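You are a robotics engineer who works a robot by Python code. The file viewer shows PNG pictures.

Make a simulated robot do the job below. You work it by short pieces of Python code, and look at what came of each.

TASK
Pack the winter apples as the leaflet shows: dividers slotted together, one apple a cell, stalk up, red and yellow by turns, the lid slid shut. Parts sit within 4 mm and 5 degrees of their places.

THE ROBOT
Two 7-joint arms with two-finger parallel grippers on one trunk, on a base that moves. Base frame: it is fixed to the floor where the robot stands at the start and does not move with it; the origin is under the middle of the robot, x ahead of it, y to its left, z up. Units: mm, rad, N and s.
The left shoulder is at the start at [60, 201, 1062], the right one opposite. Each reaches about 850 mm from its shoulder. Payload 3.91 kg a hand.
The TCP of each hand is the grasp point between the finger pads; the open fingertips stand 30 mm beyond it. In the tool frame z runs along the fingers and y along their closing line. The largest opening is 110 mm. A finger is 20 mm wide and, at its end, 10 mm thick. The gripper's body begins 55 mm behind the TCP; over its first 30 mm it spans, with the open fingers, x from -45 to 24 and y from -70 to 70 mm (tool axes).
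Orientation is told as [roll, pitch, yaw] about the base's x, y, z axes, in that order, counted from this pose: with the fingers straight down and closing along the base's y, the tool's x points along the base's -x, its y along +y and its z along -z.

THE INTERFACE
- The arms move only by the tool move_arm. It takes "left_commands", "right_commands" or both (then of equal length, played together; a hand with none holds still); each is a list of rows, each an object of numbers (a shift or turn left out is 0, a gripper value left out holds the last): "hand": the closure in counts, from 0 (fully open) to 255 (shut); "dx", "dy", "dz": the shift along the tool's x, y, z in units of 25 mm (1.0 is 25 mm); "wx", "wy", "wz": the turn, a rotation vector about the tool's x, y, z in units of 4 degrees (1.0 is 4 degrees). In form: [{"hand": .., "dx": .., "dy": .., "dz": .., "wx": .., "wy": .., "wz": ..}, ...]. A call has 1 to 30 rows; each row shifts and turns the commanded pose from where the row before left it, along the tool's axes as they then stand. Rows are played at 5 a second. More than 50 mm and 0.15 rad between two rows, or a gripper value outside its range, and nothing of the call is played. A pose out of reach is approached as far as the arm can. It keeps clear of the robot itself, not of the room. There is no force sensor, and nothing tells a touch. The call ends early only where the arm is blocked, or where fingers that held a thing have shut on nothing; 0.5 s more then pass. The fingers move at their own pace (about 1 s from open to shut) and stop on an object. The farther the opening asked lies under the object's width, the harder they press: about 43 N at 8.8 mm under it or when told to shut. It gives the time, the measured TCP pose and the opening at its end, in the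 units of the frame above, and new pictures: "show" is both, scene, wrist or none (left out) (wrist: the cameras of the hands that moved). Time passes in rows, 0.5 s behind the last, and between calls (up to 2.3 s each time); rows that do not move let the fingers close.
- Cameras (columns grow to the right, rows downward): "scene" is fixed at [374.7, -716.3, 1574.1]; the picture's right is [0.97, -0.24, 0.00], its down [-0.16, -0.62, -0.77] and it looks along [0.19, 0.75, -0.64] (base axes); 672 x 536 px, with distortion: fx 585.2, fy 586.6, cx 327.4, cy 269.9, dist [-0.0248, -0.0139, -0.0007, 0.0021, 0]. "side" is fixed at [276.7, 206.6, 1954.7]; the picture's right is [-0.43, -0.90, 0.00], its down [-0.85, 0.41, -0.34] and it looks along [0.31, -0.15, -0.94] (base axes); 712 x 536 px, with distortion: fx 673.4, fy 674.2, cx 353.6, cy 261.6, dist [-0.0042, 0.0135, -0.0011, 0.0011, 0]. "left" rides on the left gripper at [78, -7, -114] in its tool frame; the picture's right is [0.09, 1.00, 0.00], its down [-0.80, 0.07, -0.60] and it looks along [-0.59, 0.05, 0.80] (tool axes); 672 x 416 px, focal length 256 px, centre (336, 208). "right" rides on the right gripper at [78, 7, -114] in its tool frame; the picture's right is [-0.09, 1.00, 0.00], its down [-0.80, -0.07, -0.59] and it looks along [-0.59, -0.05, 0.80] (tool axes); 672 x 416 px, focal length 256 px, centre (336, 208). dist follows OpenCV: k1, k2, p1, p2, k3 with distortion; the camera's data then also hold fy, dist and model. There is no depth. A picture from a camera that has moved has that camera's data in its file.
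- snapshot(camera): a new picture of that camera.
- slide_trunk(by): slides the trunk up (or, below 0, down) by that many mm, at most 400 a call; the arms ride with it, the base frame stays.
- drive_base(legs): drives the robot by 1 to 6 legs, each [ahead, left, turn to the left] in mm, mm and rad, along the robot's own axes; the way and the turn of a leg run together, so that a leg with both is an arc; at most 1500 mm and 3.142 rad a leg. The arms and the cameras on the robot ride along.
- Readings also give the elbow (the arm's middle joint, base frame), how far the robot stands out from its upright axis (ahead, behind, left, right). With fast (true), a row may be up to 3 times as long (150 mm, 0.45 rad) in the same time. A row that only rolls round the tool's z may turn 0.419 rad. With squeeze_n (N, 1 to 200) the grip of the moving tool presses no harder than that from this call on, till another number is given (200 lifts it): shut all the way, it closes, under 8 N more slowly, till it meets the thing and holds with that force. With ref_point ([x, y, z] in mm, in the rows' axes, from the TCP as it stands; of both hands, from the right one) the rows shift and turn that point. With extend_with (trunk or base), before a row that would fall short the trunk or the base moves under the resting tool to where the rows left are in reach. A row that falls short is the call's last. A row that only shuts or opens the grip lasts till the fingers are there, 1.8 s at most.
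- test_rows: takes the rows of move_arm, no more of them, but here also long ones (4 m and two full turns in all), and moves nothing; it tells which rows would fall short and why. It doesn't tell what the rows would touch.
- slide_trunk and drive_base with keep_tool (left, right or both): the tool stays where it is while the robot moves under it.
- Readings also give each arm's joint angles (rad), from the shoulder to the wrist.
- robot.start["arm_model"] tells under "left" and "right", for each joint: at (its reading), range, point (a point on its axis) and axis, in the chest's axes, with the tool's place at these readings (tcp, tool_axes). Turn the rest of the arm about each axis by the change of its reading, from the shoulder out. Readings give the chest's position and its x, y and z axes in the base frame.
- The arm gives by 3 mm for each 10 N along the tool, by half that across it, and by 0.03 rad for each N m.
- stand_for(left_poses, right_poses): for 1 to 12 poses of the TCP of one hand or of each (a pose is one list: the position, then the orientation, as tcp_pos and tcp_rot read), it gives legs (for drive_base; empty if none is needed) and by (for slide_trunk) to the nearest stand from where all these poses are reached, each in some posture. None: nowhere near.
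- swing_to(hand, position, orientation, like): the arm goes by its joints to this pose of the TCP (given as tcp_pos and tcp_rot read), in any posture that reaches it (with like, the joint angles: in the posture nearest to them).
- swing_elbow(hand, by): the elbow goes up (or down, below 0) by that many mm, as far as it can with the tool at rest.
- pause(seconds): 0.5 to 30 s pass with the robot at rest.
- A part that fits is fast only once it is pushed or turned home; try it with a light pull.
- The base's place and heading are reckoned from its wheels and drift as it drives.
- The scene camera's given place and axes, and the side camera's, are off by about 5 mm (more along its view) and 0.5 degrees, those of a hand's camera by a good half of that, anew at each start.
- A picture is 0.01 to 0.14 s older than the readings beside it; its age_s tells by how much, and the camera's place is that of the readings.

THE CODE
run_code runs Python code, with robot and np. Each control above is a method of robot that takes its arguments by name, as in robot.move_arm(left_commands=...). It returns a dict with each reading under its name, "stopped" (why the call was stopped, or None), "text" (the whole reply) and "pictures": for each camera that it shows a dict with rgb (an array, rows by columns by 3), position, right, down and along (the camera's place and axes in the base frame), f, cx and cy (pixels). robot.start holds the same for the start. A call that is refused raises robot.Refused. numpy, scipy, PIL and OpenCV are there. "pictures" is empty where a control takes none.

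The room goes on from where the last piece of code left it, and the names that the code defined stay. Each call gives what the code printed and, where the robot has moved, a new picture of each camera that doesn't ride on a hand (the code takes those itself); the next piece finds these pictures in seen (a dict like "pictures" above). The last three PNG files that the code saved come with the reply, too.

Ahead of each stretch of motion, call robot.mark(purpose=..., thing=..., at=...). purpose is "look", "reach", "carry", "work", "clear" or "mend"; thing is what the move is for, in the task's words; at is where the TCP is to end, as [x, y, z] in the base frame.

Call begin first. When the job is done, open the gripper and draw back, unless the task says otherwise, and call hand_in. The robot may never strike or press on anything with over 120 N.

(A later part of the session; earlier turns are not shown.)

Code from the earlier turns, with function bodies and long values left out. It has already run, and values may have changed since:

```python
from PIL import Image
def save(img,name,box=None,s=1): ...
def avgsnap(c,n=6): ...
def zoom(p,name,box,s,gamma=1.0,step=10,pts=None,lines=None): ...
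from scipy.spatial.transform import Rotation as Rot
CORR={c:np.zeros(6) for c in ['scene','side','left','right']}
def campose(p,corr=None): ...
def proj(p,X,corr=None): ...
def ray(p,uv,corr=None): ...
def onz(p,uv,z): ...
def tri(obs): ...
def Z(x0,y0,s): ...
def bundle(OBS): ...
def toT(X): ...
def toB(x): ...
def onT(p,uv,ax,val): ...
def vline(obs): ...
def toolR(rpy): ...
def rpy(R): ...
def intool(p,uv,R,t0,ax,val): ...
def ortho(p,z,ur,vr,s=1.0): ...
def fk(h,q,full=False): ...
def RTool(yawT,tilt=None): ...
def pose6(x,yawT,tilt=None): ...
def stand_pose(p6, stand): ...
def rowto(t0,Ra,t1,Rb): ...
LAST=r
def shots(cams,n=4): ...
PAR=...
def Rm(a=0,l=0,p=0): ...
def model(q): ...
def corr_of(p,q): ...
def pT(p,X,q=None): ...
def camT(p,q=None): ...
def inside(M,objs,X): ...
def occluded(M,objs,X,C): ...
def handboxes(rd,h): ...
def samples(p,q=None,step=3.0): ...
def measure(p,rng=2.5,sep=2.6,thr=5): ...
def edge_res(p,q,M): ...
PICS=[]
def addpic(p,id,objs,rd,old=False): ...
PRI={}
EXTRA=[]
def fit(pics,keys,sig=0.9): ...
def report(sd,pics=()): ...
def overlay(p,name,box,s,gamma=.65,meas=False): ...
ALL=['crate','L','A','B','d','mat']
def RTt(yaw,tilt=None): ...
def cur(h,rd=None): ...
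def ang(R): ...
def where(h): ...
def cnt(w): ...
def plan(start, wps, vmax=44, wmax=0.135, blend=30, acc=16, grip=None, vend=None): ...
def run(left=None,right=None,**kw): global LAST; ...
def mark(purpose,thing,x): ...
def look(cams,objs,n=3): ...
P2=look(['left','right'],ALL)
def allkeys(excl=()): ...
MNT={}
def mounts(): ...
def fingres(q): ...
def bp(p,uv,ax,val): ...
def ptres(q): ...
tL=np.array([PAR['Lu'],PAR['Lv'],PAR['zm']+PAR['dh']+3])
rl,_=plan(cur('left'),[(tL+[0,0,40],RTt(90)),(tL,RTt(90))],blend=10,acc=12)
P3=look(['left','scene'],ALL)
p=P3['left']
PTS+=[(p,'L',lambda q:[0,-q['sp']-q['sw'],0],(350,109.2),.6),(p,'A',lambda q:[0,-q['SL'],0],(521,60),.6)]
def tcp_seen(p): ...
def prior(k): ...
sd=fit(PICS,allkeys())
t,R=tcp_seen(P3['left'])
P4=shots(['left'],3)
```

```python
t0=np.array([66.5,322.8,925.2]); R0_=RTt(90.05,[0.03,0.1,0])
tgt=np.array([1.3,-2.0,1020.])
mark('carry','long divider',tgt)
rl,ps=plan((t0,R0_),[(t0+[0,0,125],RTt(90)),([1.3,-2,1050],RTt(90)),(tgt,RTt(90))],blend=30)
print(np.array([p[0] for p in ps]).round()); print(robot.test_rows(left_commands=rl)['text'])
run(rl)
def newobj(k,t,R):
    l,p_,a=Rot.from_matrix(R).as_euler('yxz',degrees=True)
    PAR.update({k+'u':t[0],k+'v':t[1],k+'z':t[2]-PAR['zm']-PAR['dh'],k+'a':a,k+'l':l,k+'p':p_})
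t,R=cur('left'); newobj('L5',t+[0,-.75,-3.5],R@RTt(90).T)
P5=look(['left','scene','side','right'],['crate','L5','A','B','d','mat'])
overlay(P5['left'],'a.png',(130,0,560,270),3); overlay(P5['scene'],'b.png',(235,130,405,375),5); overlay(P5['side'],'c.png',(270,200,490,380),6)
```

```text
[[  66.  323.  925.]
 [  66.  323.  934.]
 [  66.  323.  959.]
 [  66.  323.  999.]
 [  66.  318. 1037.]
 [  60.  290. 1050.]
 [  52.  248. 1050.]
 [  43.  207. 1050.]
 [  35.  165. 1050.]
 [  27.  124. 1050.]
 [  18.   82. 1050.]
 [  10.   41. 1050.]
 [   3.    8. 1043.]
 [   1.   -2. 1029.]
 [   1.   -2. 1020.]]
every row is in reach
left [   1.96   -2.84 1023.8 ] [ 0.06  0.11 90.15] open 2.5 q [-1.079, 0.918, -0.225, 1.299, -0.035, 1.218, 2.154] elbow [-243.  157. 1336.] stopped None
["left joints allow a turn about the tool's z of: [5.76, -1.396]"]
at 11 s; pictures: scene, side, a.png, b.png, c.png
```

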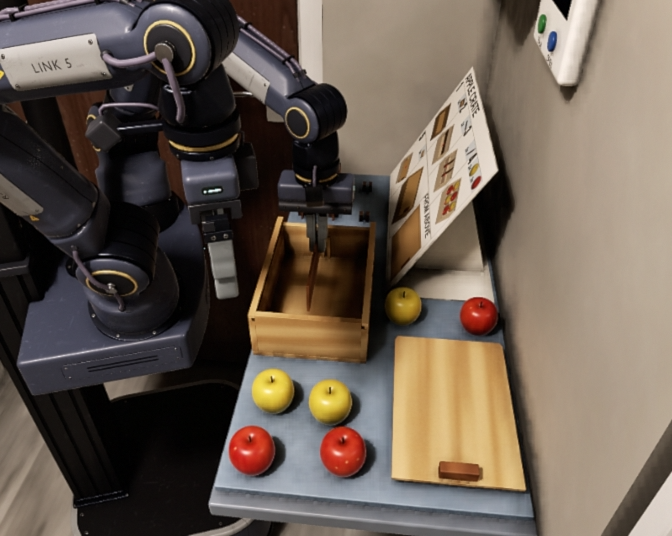

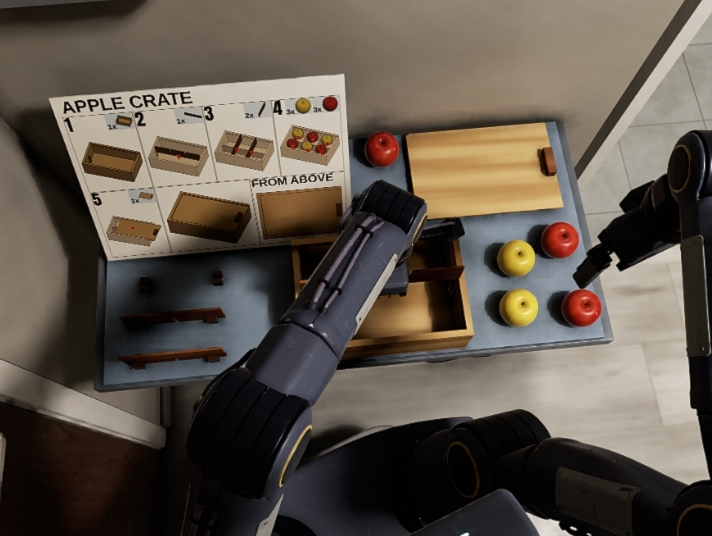

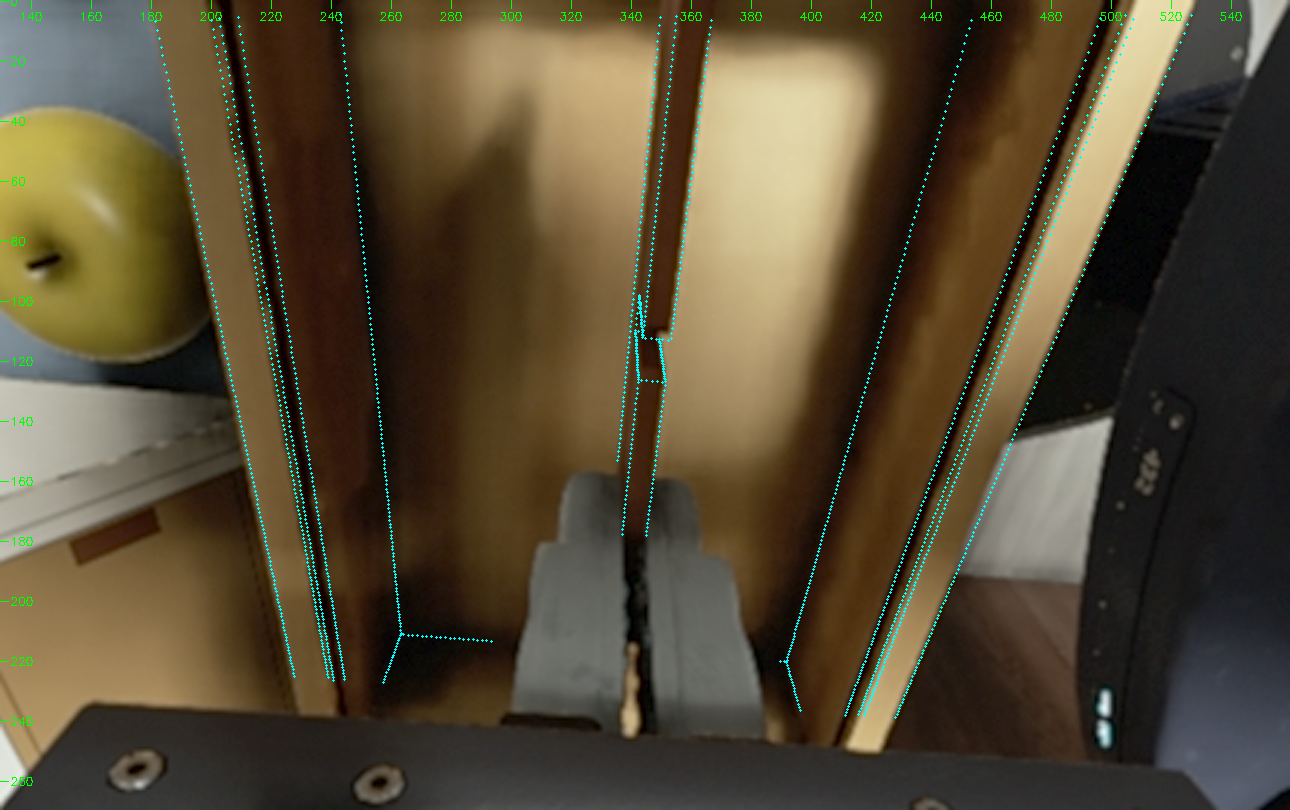

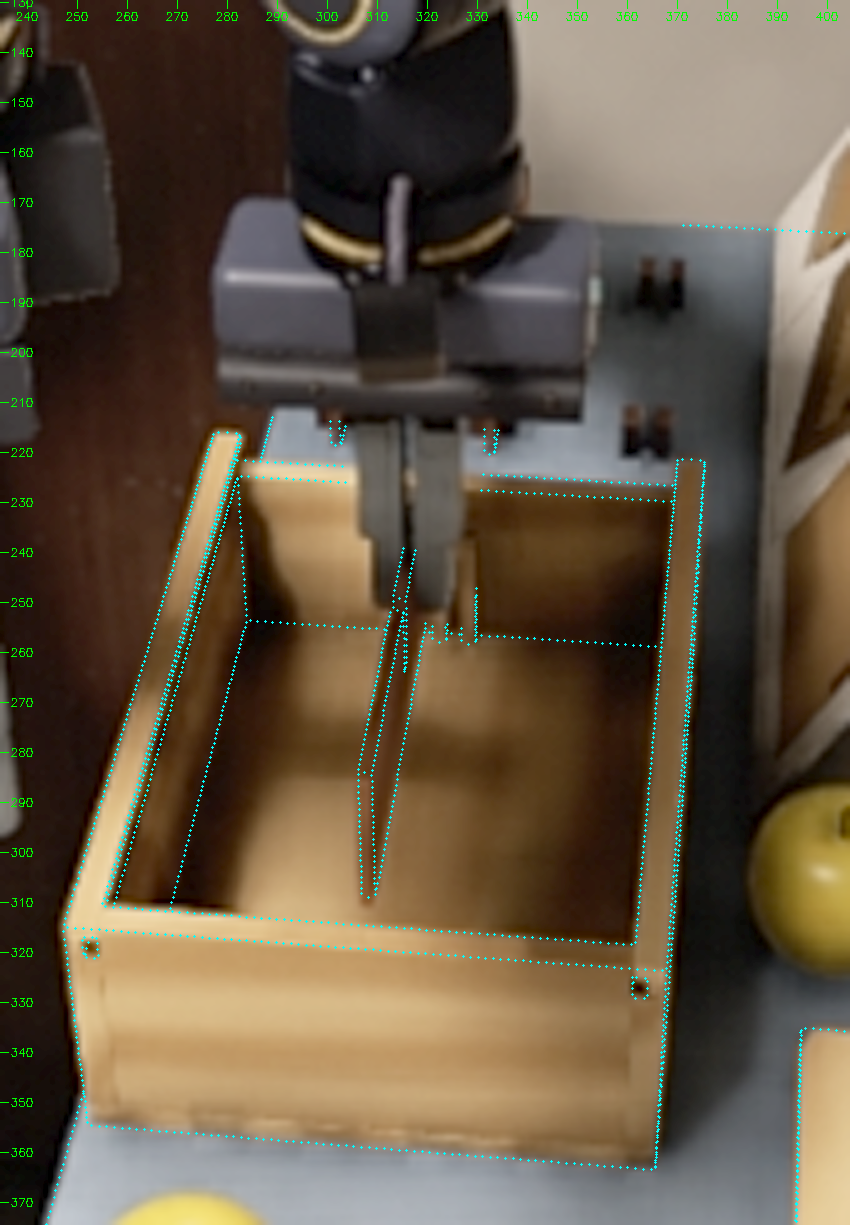

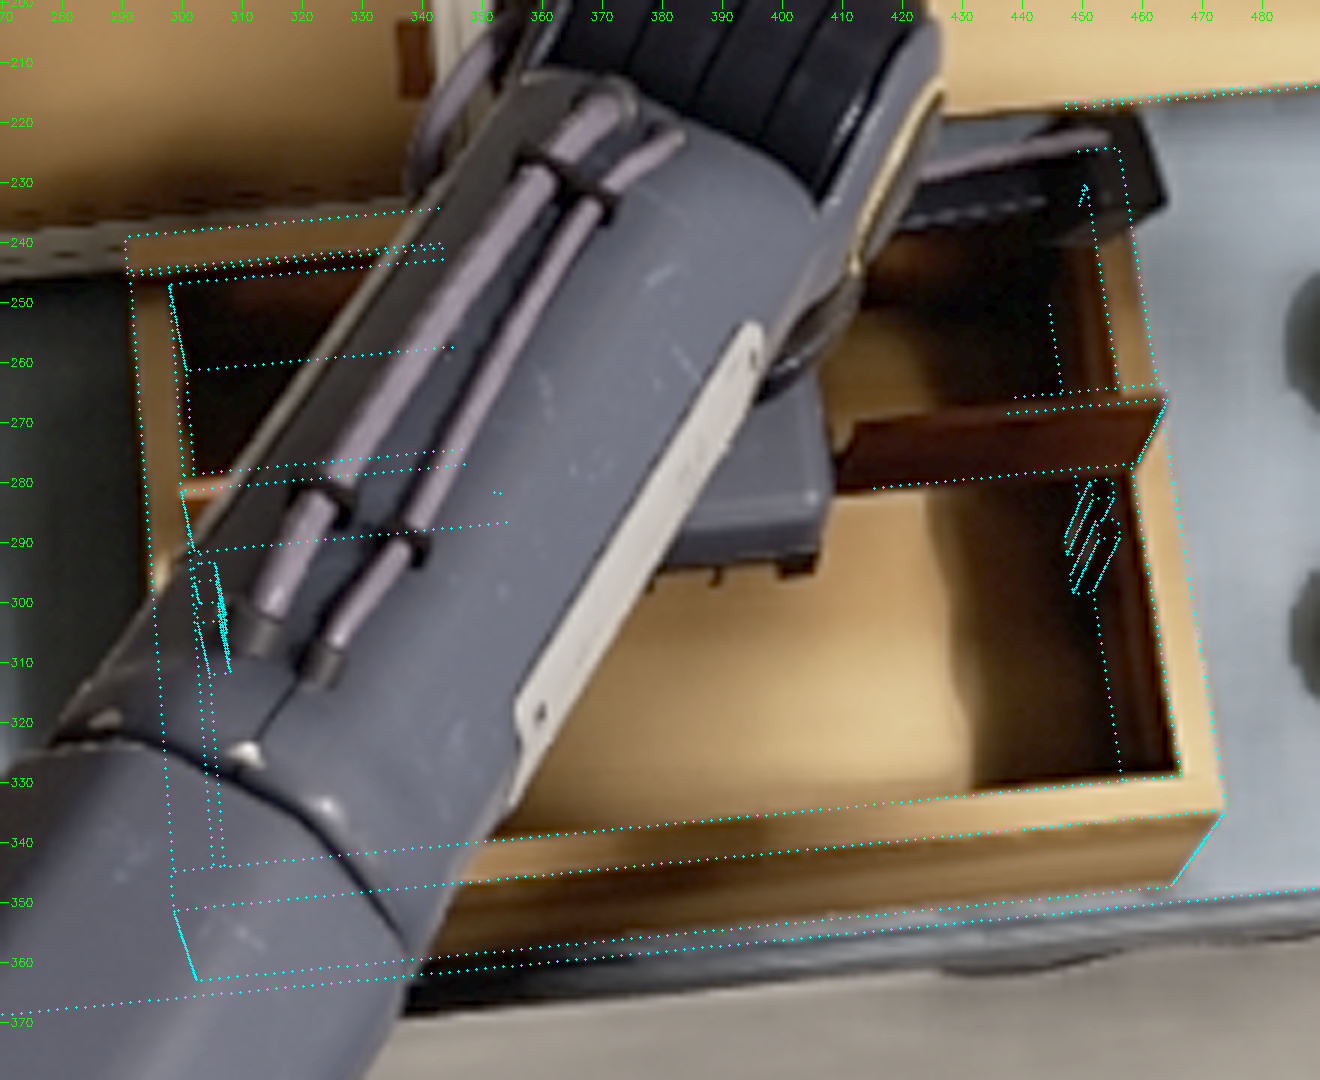

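```python
print(LAST['chest position'],LAST['trunk travel left (down, up)'])
P5['side']['mask']=[[(335,215),(370,175),(430,190),(430,215),(466,213),(468,240),(415,250),(411,297),(380,302),(335,375),(300,500),(180,480),(200,390),(294,290)]]
PTS+=[(P5['left'],'L5',lambda q:[0,-q['sp']-q['sw'],0],(348.5,109.4),.6)]
PRI.update(L5l=(PAR['L5l'],.15),L5p=(PAR['L5p'],.2))
new=list(P5.values()); keys=[k for k in PAR if k.startswith(('L5','p5'))]
for rng,sep in [(2.5,2.6),(1.5,2.0),(1.5,2.0)]:
    print([measure(p,rng,sep) for p in new]); sd=fit(new,keys)
report(sd,new)
sd=fit(PICS,allkeys()); report(sd)
t,R=tcp_seen(P5['left']); print(t,ang(R))
a=overlay(P5['side'],None,(435,250,485,300),12); b=zoom(P5['side'],None,(435,250,485,300),12,.65); c=overlay(P5['side'],None,(280,260,330,310),12); d=zoom(P5['side'],None,(280,260,330,310),12,.65)
Image.fromarray(np.vstack([np.hstack([a,b]),np.hstack([c,d])])).save('a.png')
overlay(P5['right'],'b.png',(370,80,620,240),6)
a=overlay(P5['scene'],None,(285,245,335,325),12); b=zoom(P5['scene'],None,(285,245,335,325),12,.65);Image.fromarray(np.hstack([a,b])).save('c.png')
```

```text
[182.3, 211.3, 1061.8] [-506.0, 84.0]
[418, 721, 614, 451]
[505, 768, 692, 499]
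[504, 764, 692, 499]
L5u=1.85±0.18  L5v=-3.63±0.37  L5z=94.34±1.07  L5a=-0.02±0.15  L5l=0.22±0.11  L5p=0.05±0.20
[('p4le', 504, 0.86), ('p4sc', 764, 0.09), ('p4si', 692, 0.13), ('p4ri', 499, 0.52)]
cu=1.37±0.37  cv=-2.61±0.40  ca=-0.01±0.07  W=91.04±0.12  L=133.17±0.16  tw=9.93±0.08  te=10.14±0.12  zt=959.74±0.79  zf=880.05±0.91  zm=872.29±0.82  zl=947.75±0.79  zg=954.47±0.88  g=3.06±0.44  gt=5.06±0.91  gl=5.71±1.26  gz=930.45±1.75  Lu=66.16±0.43  Lv=322.14±0.54  La=-0.10±0.09  Ll=-0.08±0.11  Au=1.31±0.43  Av=332.78±0.55  Aa=-0.10±0.10  Al=0.01±0.13  Bu=-63.84±0.45  Bv=332.56±0.55  Ba=0.02±0.11  Bl=-0.01±0.13  LL=121.50±0.35  SL=79.67±0.20  dt=1.98±0.02  dh=49.17±0.30  sp=41.57±0.16  sw=3.06±0.09  du=220.68±0.69  dv=-341.25±0.65  da=-0.04±0.08  dz=889.91±0.86  dw=84.73±0.13  dl=255.09±0.51  hw=24.20±0.39  h0=4.37±0.32  h1=19.70±0.33  hh=17.25±0.39  mu0=-94.00±0.39  mu1=315.01±0.58  mv0=-367.94±0.57  mv1=450.79±0.71  ma=-0.03±0.06  ox=0.20±0.78  oy=3.14±0.77  oa=0.04±0.07  scene0=1.07±1.18  scene1=4.07±0.85  scene2=0.80±1.19  scene3=5.22±0.59  scene4=-1.34±1.04  scene5=2.80±0.90  side0=-0.22±1.21  side1=1.97±1.25  side2=-1.01±1.25  side3=-2.11±1.10  side4=6.26±1.06  side5=-0.18±1.04  left0=-1.18±0.22  left1=-0.88±0.50  left2=3.01±0.72  left3=-3.07±1.19  left4=2.02±1.07  left5=-1.61±1.13  right0=-1.40±0.26  right1=3.30±0.52  right2=1.22±0.75  right3=1.45±1.20  right4=2.07±1.03  right5=-3.44±1.11  fx=10.00±0.13  fz=28.84±0.82  fy=0.88±0.21  L5u=1.12±0.41  L5v=-3.76±0.72  L5z=95.08±1.09  L5a=0.13±0.16  L5l=0.19±0.11  L5p=0.06±0.20
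[]
[   1.12   -3.57 1021.18] [ 0.04  0.03 90.1 ]
at 11 s; pictures: a.png, b.png, c.png
```

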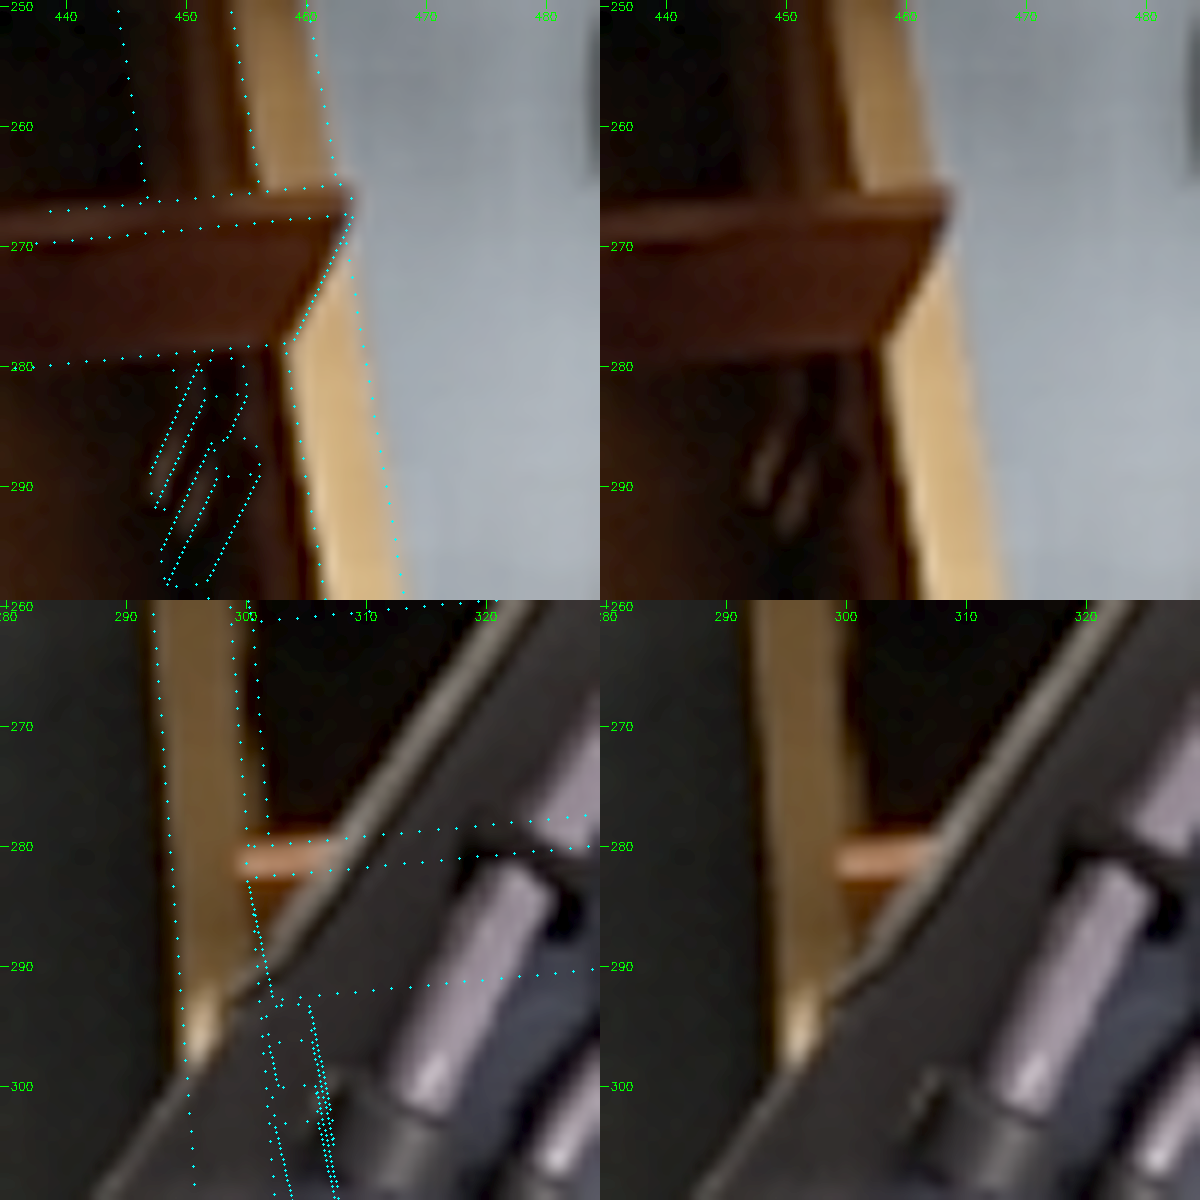

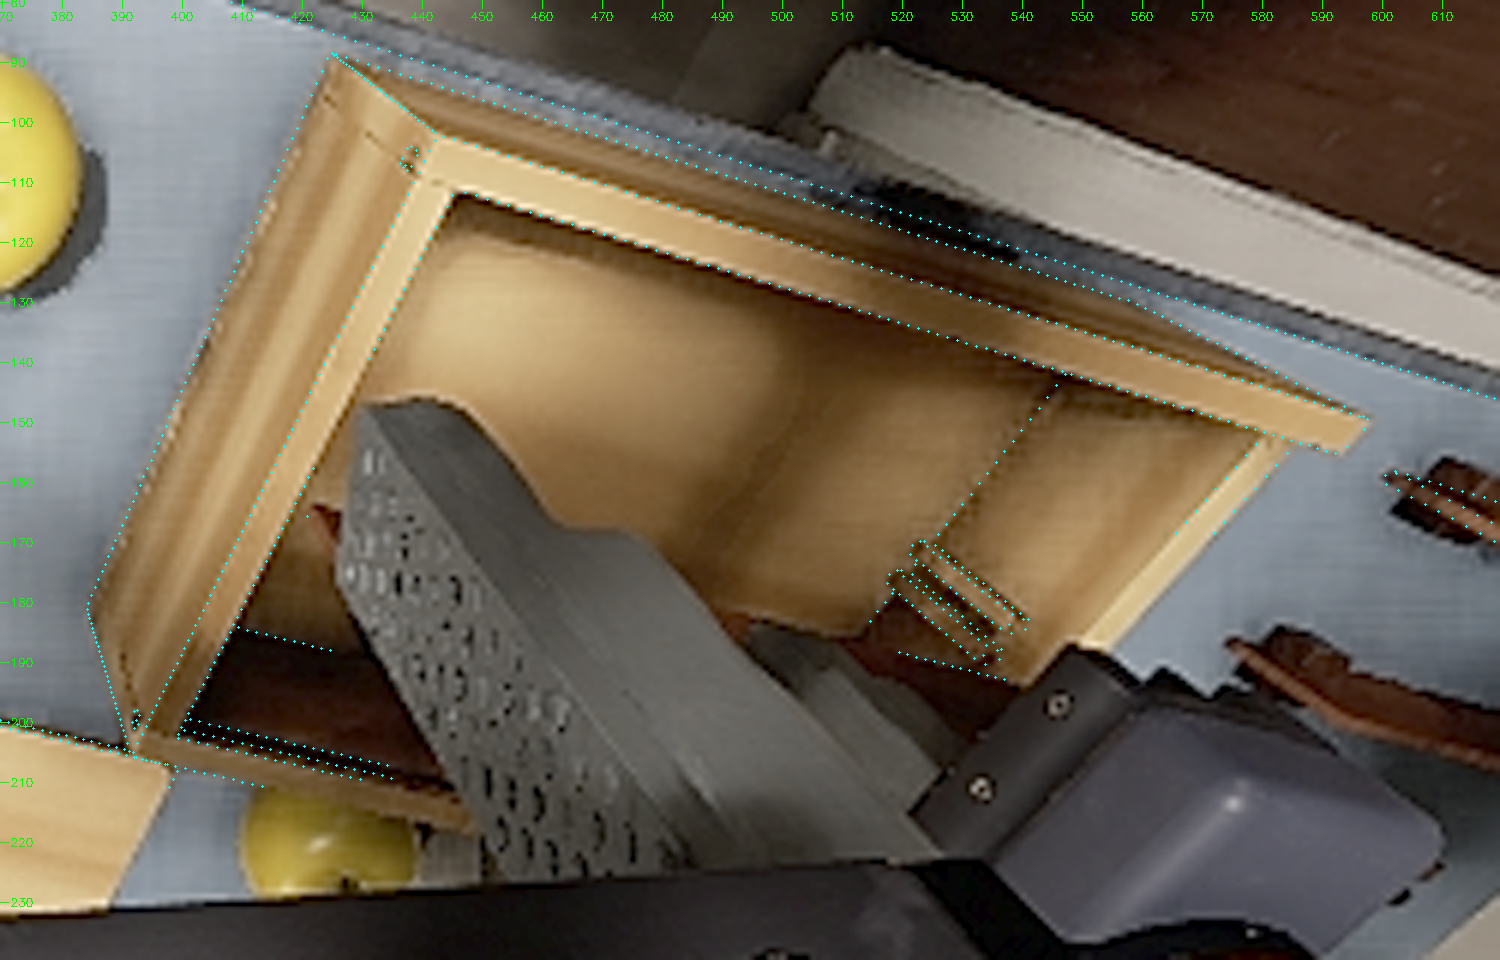

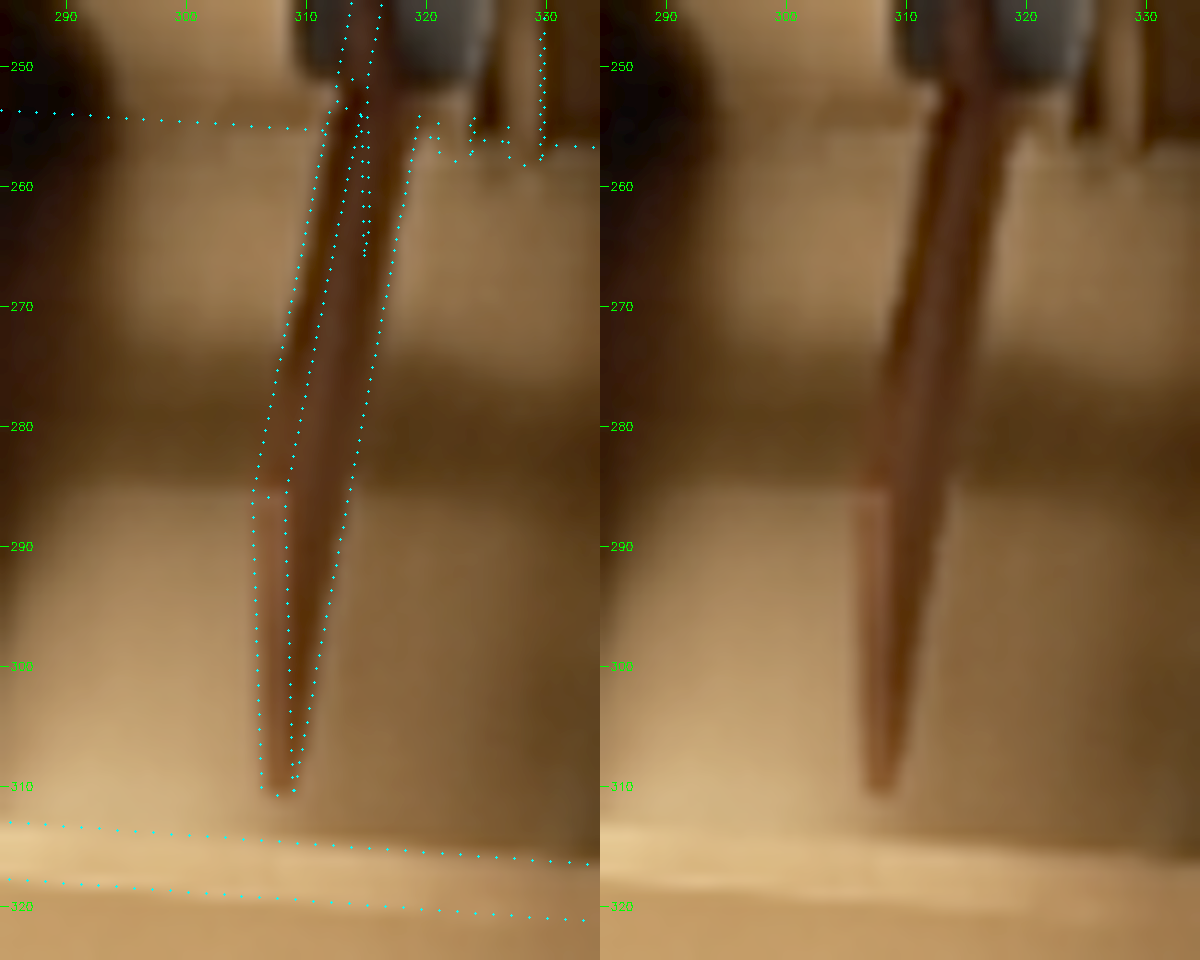

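```python
def nudge(h,d,dyaw=0,tilt=(0,0),first=None,**kw):
    t,R=cur(h); R1=Rot.from_rotvec(np.radians([tilt[0],tilt[1],dyaw])).as_matrix()@R; d=np.array(d,float)
    w=[(t+d,R1)]
    if first is not None: w=[(t+np.array(first,float),R1)]+w
    kw.setdefault('blend',2); kw.setdefault('acc',5); kw.setdefault('vmax',10); kw.setdefault('wmax',.04)
    return plan((t,R),w,**kw)[0]
def localfit(Pn,objk,extra=(),stages=((2.5,2.6),(1.5,2.0),(1.5,2.0))):
    new=list(Pn.values()); ids=tuple(p['id']+'_' for p in new)
    keys=[k for k in PAR if k.startswith(ids) or k[:-1] in objk]+list(extra)
    for rng,sep in stages:
        [measure(p,rng,sep) for p in new]; sd=fit(new,keys)
    report(sd,new)
    for h in('left','right'):
        if h in Pn: t,R=tcp_seen(Pn[h]); print(h,'seen',t,ang(R))
mark('carry','long divider',[1.4,-2.3,933])
run(nudge('left',[.35,.9,-34],-.1,first=[.35,.9,-3]))
for s in 'uvzalp': PAR['L6'+s]=PAR['L5'+s]
PAR['L6z']-=34; PAR['L6v']+=.9; PAR['L6u']+=.35
P6=look(['left','scene','side'],['crate','L6','A','B','d','mat'])
P6['side']['mask']=[[(335,215),(370,175),(430,190),(430,215),(466,213),(468,255),(415,260),(411,305),(380,310),(335,375),(300,500),(180,480),(200,390),(294,290)]]
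PTS+=[(P6['left'],'L6',lambda q:[0,-q['sp']-q['sw'],0],(348.5,109.4),.6)]
PRI.update(L6l=(.1,.15),L6p=(0,.2))
localfit(P6,['L6'])
overlay(P6['left'],'a.png',(130,0,600,270),3)
a=overlay(P6['side'],None,(435,255,485,305),12); b=zoom(P6['side'],None,(435,255,485,305),12,.55); c=overlay(P6['side'],None,(280,270,330,320),12); d=zoom(P6['side'],None,(280,270,330,320),12,.65)
Image.fromarray(np.vstack([np.hstack([a,b]),np.hstack([c,d])])).save('b.png')
a=overlay(P6['scene'],None,(285,255,335,335),12); b=zoom(P6['scene'],None,(285,255,335,335),12,.65);Image.fromarray(np.hstack([a,b])).save('c.png')
```

```text
left [  3.11  -2.2  987.4 ] [ 0.06  0.11 90.15] open 2.5 q [-1.066, 0.958, -0.225, 1.347, -0.031, 1.127, 2.149] elbow [-234.  156. 1326.] stopped None
["left joints allow a turn about the tool's z of: [5.76, -1.396]"]
L6u=1.95±0.18  L6v=-3.26±0.80  L6z=60.86±0.96  L6a=0.21±0.14  L6l=0.18±0.11  L6p=0.00±0.20
[('p5le', 587, 0.16), ('p5sc', 710, 0.09), ('p5si', 676, 0.12)]
left seen [  1.94  -3.03 986.73] [ 0.01 -0.   90.14]
at 13 s; pictures: scene, side, a.png, b.png, c.png
```

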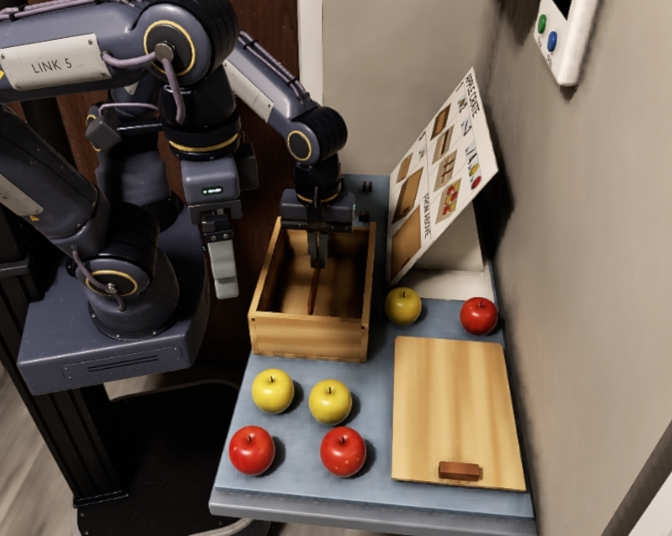

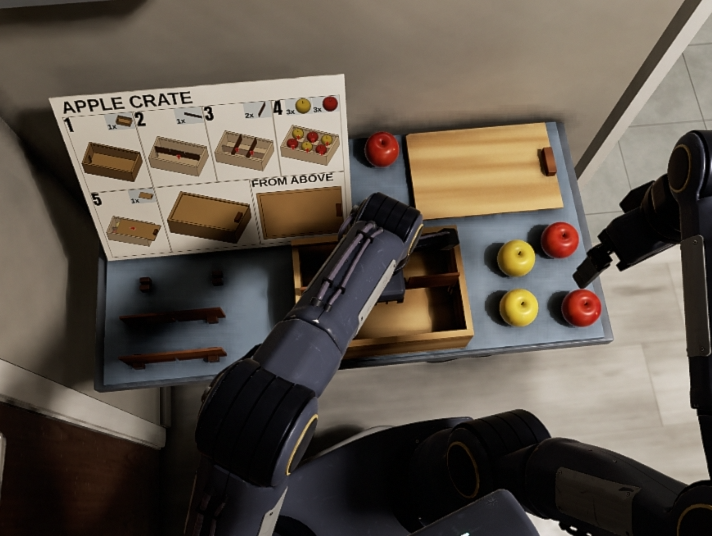

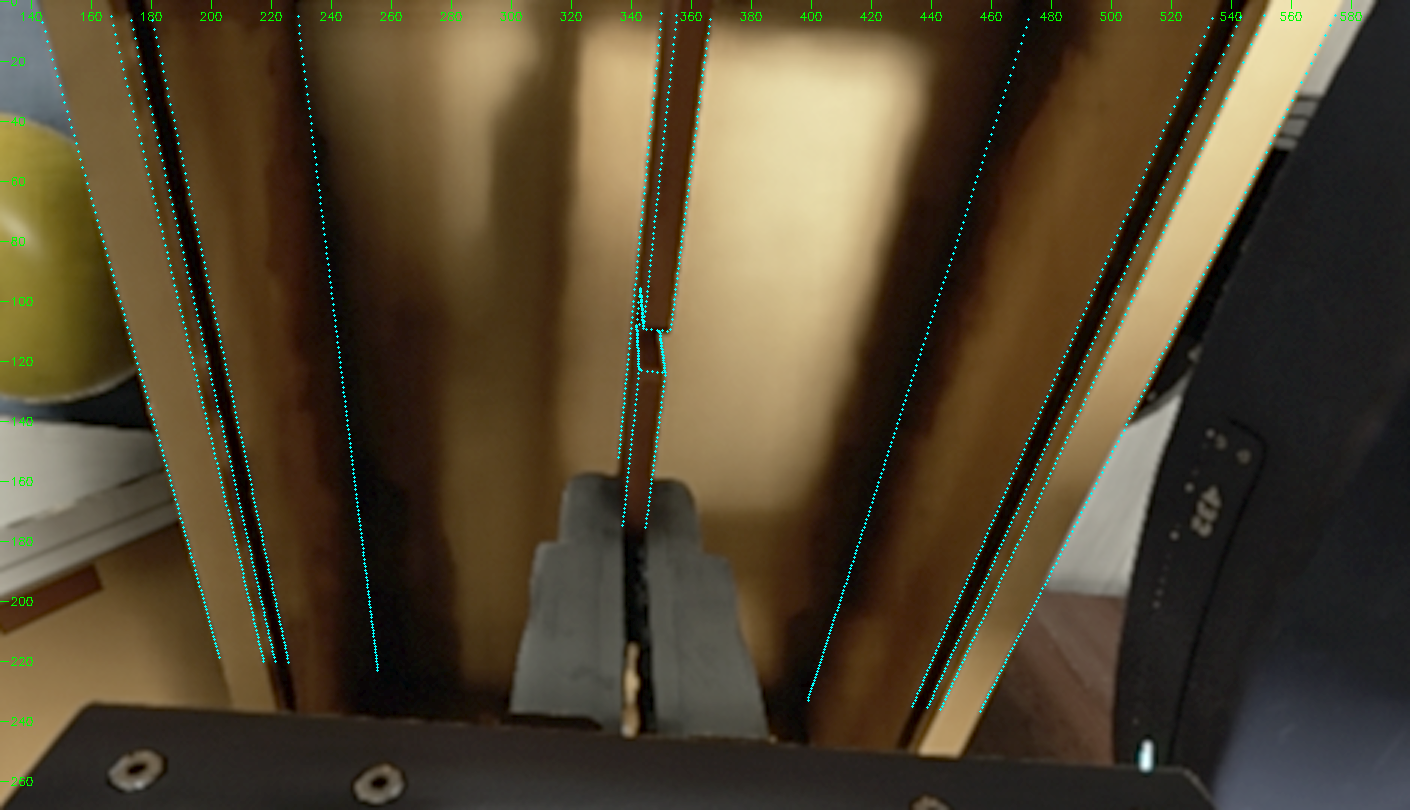

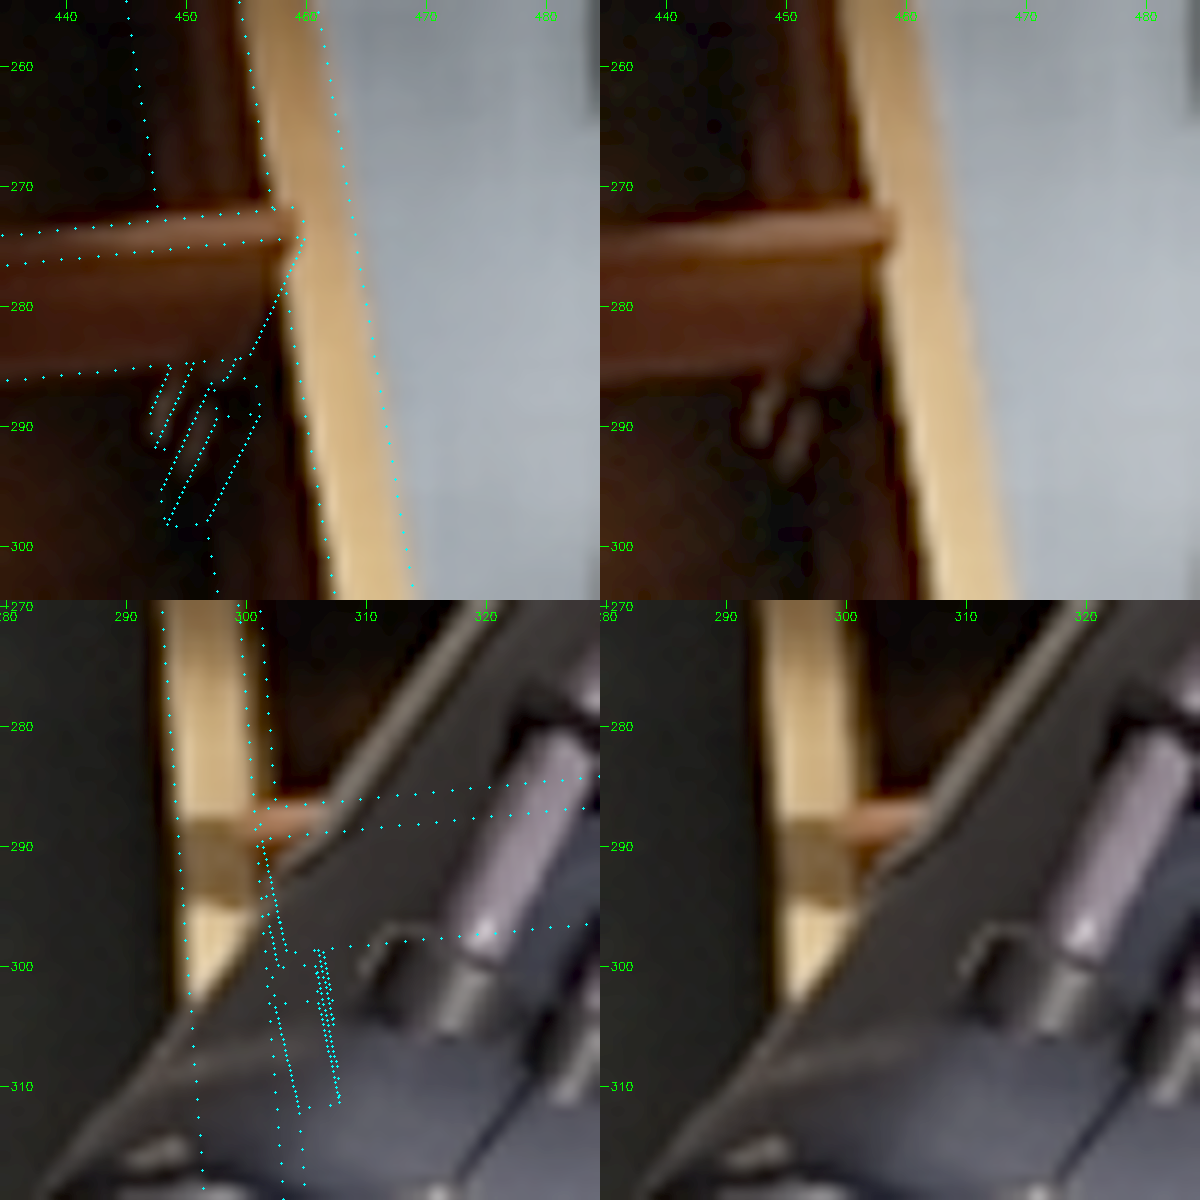

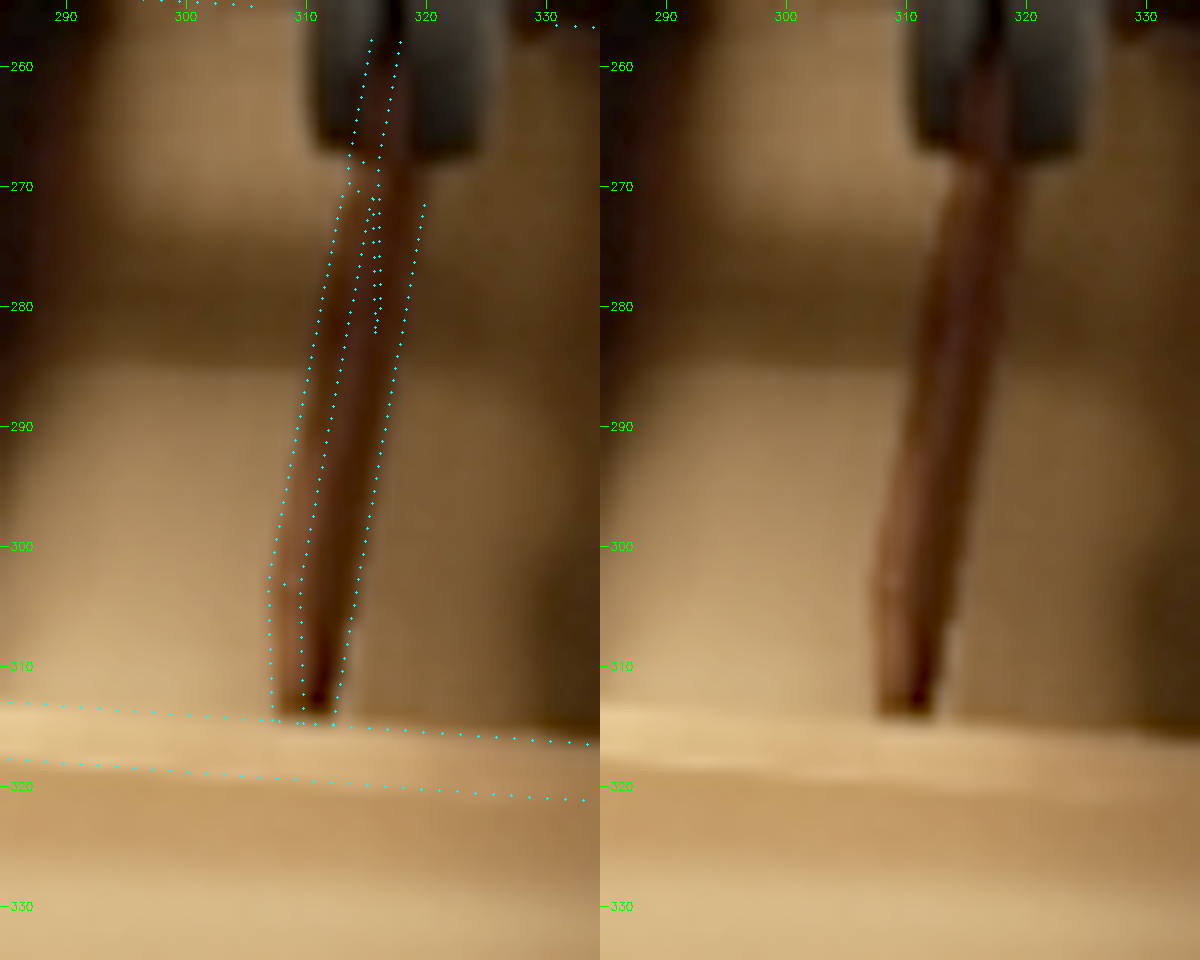

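```python
mark('carry','long divider',[1.4,-2.3,933])
run(nudge('left',[-.5,-.2,-11],-.22,first=[-.5,-.2,-.7],acc=2,vmax=4,blend=.3))
for s in 'uvzalp': PAR['L7'+s]=PAR['L6'+s]
PAR['L7z']-=11; PAR['L7u']-=.5
P7=look(['left','scene','side'],['crate','L7','A','B','d','mat'])
P7['side']['mask']=P6['side']['mask']
PRI.update(L7l=(.1,.15),L7p=(0,.5))
localfit(P7,['L7'])
overlay(P7['left'],'a.png',(130,0,600,270),3)
a=overlay(P7['side'],None,(435,255,485,305),12); b=zoom(P7['side'],None,(435,255,485,305),12,.55); c=overlay(P7['side'],None,(280,270,330,320),12); d=zoom(P7['side'],None,(280,270,330,320),12,.65)
Image.fromarray(np.vstack([np.hstack([a,b]),np.hstack([c,d])])).save('b.png')
Image.fromarray(np.hstack([zoom(q['left'],None,(320,70,380,170),9,.6) for q in(P6,P7)])).save('c.png')
```

```text
left [  1.42  -2.82 977.4 ] [-0.06 -0.17 89.69] open 2.5 q [-1.063, 0.969, -0.222, 1.367, -0.031, 1.094, 2.142] elbow [-231.  152. 1325.] stopped None
["left joints allow a turn about the tool's z of: [5.76, -1.396]"]
L7u=0.24±0.28  L7v=-5.49±1.12  L7z=48.84±1.66  L7a=1.68±0.23  L7l=0.09±0.14  L7p=0.05±0.49
[('p6le', 535, 0.14), ('p6sc', 693, 0.1), ('p6si', 658, 0.12)]
left seen [  1.11  -4.25 976.38] [-0.03 -0.15 89.59]
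at 14 s; pictures: scene, side, a.png, b.png, c.png
```

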